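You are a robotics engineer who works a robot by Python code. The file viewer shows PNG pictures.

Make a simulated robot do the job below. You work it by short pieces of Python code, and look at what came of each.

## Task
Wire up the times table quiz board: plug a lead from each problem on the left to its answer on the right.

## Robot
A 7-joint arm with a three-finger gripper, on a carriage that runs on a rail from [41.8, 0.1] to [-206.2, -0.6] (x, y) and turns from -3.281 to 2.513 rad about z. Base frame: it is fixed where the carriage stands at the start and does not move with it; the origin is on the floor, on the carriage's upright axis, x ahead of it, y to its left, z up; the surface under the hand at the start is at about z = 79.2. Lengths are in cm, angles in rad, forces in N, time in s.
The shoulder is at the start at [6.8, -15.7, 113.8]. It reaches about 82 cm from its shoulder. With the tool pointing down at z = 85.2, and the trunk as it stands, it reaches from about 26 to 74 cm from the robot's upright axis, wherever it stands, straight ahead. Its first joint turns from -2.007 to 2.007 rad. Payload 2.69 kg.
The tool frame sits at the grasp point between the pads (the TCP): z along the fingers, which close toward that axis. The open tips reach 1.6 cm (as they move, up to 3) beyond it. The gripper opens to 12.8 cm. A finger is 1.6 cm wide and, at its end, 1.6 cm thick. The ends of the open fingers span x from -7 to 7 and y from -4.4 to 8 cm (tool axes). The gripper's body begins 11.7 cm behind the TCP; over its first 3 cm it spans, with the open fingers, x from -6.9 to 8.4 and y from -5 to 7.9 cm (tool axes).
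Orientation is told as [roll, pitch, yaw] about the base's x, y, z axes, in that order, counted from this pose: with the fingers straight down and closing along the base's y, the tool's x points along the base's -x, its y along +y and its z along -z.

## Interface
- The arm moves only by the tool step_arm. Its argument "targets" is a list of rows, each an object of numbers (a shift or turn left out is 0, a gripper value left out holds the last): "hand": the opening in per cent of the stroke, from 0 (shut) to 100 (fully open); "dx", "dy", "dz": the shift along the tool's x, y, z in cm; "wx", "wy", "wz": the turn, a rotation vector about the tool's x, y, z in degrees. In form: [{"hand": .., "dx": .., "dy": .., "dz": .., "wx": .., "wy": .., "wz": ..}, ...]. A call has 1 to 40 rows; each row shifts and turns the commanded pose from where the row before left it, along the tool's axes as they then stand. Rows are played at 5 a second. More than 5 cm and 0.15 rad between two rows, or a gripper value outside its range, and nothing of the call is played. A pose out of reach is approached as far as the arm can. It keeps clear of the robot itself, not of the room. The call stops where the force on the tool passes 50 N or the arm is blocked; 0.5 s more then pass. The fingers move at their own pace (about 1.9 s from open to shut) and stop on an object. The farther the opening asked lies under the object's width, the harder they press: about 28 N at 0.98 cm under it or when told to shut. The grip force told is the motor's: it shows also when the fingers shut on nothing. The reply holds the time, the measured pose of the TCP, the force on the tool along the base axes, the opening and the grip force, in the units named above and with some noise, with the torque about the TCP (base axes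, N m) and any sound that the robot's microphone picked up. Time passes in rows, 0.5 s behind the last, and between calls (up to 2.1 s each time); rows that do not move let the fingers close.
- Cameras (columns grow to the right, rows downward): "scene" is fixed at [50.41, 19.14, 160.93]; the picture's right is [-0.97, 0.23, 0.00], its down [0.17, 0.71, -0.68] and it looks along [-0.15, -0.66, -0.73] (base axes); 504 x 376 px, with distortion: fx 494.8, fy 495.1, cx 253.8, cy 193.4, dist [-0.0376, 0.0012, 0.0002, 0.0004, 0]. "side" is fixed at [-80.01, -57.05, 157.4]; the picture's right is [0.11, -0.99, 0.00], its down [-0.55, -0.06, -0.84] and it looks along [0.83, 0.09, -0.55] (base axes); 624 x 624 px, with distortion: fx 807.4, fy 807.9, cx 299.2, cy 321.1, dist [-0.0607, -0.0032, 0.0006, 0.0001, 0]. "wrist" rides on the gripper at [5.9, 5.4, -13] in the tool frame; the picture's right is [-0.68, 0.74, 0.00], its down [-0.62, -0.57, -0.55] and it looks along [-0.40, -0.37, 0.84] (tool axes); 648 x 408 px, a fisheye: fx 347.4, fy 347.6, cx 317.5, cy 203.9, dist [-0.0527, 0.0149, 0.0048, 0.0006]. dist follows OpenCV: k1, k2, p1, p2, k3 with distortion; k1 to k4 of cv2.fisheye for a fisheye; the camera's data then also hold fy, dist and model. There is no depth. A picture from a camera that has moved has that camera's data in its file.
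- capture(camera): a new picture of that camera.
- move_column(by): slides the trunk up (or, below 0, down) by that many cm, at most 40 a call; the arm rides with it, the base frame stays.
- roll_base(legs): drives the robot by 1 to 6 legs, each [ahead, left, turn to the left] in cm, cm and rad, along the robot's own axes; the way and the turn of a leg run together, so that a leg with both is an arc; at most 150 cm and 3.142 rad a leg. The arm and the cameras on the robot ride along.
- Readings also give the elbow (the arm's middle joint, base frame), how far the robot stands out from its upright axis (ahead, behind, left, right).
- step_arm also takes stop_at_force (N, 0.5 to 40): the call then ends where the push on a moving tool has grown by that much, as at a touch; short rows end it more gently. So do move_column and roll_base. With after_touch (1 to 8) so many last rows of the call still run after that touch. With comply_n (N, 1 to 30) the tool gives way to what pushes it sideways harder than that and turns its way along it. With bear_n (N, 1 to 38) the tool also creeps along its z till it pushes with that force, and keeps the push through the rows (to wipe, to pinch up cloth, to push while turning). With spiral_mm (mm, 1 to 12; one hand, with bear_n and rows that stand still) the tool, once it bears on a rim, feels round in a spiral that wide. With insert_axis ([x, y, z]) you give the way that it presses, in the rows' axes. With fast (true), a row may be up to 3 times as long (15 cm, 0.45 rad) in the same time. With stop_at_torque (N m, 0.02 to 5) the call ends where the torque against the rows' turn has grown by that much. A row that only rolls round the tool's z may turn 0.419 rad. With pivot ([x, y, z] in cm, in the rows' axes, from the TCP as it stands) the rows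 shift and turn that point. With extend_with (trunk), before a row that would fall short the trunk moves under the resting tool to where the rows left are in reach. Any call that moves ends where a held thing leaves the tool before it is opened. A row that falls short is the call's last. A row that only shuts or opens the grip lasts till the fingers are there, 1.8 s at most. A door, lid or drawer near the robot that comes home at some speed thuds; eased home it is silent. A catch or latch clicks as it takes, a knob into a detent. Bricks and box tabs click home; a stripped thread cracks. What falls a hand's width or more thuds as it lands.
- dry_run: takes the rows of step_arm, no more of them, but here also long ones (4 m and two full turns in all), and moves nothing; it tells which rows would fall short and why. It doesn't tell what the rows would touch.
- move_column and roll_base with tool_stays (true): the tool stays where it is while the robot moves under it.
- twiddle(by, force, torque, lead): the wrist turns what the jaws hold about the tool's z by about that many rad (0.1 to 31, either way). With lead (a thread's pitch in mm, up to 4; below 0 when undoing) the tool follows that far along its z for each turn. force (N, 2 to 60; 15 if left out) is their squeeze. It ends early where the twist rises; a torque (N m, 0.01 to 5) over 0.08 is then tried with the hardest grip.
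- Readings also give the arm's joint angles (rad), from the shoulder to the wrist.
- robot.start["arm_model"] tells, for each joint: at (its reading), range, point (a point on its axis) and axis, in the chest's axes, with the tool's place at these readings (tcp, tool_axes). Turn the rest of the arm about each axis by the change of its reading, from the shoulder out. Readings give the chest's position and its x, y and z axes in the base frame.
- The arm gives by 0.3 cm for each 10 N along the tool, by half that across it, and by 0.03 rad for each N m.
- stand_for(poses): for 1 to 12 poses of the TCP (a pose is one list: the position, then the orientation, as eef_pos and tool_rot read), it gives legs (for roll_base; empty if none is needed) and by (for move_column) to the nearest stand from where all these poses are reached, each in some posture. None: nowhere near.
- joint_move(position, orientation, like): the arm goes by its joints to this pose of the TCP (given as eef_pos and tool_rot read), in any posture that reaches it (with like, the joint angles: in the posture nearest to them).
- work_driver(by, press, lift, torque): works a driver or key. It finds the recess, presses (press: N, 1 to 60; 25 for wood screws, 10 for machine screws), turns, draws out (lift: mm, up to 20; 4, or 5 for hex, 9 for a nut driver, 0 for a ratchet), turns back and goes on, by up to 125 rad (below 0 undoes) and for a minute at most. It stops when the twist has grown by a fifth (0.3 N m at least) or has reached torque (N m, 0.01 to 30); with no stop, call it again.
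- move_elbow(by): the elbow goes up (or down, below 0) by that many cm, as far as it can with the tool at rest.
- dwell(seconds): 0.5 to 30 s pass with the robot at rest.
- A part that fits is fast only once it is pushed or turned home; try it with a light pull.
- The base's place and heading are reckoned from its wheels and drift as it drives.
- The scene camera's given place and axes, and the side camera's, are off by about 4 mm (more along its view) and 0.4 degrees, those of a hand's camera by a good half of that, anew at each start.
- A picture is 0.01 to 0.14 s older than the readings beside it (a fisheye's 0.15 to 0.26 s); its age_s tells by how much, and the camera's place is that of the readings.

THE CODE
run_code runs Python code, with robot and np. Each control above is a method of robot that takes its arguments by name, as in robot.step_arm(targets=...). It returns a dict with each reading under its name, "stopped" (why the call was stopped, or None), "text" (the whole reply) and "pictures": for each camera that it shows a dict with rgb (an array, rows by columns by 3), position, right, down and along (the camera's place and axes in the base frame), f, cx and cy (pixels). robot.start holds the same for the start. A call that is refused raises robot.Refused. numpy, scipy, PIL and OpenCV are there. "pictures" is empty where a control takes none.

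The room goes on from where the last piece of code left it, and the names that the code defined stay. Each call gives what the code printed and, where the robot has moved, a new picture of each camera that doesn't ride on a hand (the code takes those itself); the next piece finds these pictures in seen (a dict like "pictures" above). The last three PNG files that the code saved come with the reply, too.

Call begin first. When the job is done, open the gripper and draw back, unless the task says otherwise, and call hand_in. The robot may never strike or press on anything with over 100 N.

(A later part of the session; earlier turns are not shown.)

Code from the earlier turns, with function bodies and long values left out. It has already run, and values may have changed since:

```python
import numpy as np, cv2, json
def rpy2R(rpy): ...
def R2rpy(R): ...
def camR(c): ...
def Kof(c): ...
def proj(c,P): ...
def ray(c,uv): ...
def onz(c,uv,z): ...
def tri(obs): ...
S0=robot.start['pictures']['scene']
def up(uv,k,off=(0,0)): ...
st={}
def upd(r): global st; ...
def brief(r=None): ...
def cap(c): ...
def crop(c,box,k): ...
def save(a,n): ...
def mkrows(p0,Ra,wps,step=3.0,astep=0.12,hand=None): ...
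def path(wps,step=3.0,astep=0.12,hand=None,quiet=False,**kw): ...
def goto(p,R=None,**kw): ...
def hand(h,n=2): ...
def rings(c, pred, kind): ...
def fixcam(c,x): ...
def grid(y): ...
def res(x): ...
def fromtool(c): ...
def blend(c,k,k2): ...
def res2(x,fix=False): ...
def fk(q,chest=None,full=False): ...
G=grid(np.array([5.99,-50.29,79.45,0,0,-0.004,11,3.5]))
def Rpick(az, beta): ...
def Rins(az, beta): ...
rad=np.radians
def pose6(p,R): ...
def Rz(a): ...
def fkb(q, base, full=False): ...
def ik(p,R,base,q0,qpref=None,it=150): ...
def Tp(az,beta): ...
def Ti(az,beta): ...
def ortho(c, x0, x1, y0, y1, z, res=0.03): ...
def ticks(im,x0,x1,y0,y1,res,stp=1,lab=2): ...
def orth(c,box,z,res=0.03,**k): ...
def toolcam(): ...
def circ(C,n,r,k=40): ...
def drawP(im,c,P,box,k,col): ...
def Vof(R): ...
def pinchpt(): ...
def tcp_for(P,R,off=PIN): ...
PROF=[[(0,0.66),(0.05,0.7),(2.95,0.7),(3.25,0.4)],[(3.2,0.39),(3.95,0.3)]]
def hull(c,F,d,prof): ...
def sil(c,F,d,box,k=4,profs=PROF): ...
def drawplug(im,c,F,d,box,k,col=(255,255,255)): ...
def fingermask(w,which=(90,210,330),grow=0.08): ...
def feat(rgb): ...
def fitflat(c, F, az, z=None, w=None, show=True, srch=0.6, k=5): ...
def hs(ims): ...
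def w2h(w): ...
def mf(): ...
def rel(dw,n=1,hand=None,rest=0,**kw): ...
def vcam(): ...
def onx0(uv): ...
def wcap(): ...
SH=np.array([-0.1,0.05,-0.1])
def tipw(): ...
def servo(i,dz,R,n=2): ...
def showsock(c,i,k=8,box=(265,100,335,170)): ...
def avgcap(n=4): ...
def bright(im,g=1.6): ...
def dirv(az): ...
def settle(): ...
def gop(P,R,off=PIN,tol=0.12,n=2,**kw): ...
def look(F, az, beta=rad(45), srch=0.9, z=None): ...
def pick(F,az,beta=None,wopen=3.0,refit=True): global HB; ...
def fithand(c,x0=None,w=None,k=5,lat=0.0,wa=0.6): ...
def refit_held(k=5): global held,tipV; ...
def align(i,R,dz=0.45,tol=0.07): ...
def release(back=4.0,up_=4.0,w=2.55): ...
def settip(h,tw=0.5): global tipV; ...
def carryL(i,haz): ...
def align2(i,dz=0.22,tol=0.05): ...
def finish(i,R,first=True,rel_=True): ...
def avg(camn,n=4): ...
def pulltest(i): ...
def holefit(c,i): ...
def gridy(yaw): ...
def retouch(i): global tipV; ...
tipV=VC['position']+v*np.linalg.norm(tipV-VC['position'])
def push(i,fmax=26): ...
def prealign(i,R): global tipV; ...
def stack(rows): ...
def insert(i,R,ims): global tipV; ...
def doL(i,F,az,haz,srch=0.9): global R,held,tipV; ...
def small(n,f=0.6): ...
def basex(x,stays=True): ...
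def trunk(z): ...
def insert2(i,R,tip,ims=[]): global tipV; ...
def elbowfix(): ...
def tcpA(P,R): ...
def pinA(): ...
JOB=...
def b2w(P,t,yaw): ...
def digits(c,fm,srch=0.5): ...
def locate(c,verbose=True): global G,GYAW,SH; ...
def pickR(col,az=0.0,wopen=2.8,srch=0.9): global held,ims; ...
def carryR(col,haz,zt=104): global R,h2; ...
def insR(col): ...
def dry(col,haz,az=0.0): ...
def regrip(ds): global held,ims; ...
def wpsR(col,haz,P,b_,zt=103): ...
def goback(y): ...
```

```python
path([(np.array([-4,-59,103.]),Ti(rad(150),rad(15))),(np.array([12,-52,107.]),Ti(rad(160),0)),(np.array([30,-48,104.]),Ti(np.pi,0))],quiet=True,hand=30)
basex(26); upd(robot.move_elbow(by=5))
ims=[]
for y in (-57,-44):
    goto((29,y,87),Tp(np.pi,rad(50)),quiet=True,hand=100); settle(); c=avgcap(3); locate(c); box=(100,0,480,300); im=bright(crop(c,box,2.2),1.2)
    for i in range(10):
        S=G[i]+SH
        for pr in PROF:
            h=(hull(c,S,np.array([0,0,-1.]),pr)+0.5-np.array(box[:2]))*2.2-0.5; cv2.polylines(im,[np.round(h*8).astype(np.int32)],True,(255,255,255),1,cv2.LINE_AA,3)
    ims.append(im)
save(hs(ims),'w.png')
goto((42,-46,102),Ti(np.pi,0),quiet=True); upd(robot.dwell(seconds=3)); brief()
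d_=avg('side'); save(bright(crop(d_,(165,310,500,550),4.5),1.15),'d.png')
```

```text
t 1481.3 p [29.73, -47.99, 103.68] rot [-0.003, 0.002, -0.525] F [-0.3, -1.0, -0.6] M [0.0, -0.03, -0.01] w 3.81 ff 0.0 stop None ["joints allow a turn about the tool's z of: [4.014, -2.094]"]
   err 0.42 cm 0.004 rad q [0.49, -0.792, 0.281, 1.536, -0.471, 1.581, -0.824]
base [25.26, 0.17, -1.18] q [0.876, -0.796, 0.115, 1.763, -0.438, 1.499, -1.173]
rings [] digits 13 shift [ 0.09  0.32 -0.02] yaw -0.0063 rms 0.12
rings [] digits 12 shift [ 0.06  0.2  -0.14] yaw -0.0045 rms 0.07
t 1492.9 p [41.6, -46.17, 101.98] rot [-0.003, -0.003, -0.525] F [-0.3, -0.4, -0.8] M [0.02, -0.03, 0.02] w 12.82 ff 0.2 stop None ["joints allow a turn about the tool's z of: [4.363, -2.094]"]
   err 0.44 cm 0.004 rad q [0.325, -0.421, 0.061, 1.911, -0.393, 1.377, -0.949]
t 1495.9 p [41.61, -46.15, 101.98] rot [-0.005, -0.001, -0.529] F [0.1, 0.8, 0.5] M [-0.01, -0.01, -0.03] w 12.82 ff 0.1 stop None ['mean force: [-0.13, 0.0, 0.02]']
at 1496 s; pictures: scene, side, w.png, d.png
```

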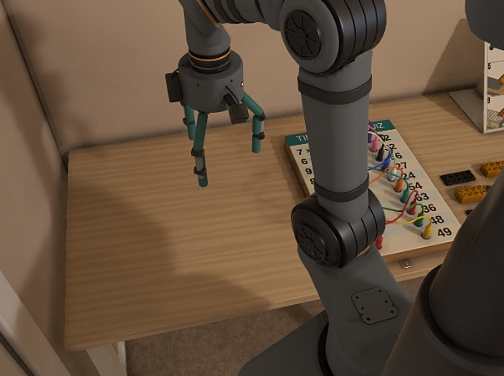

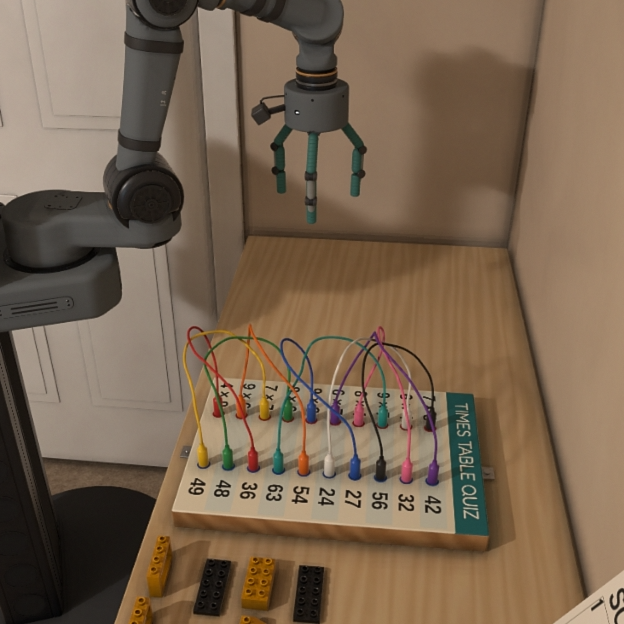

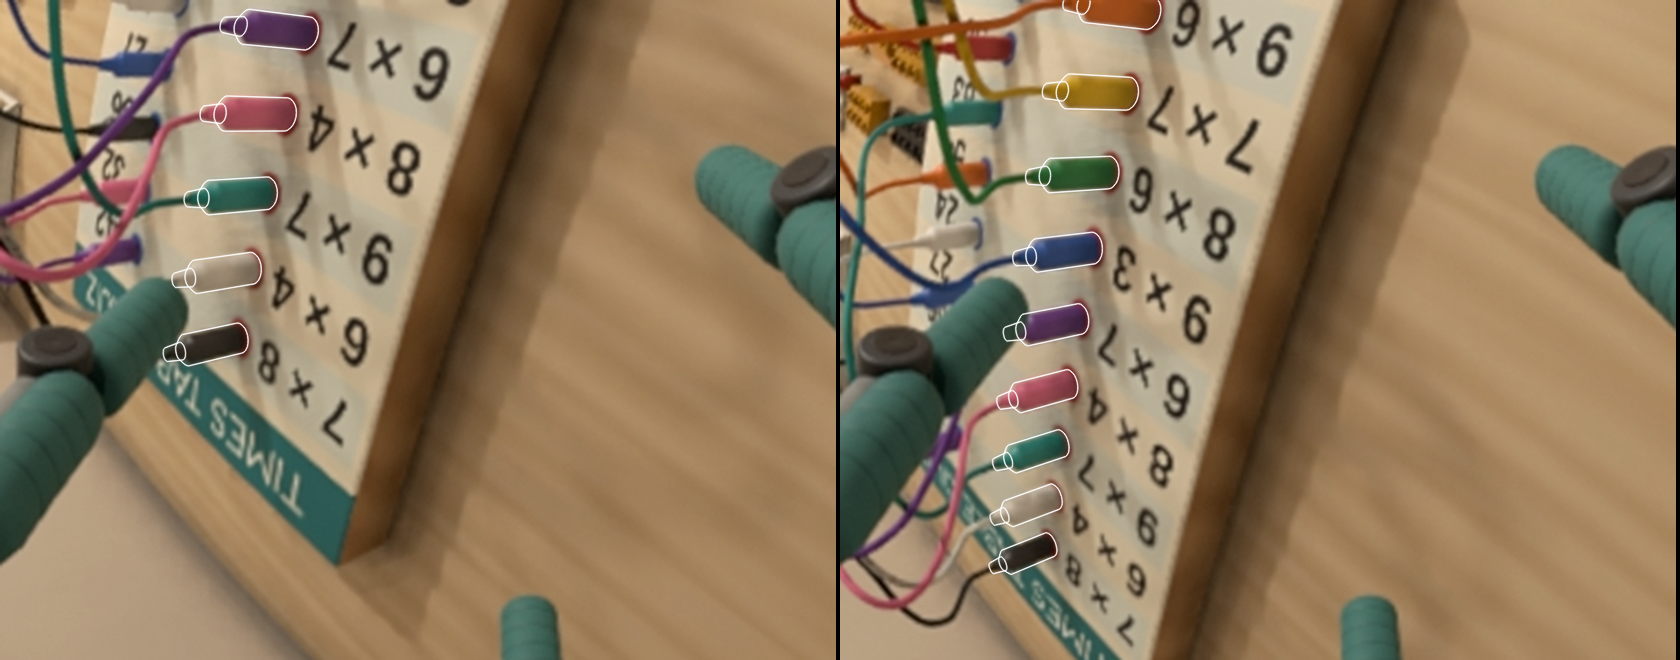

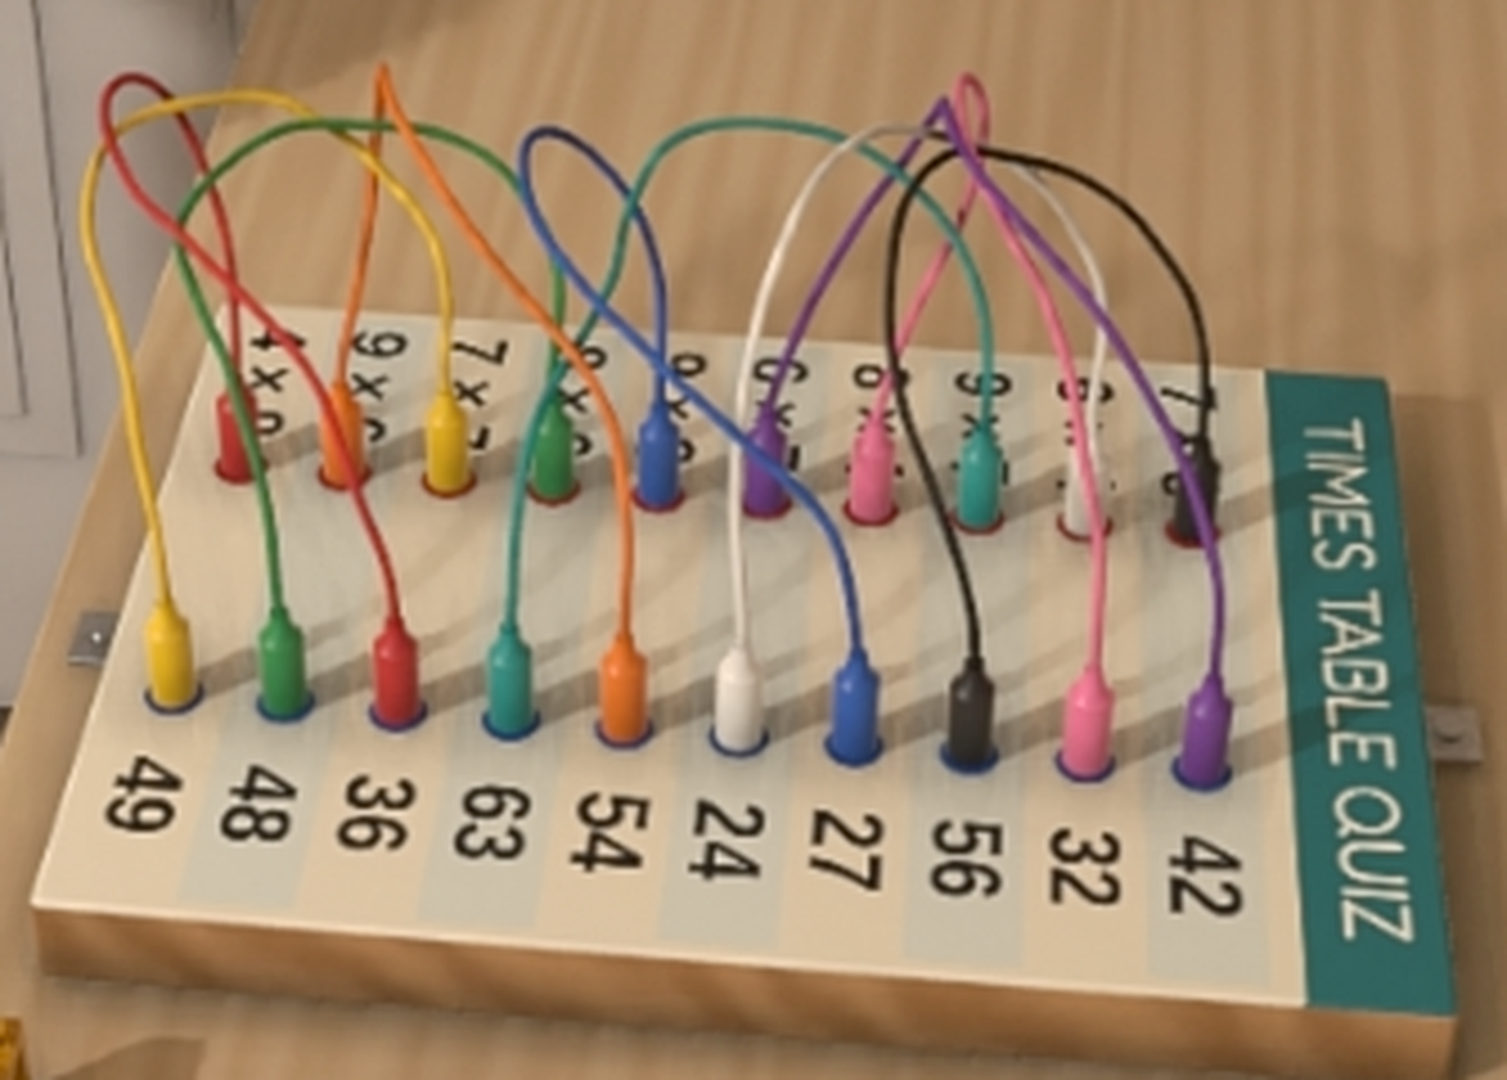

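Request:
hand_in()

```text
Handed in.
```

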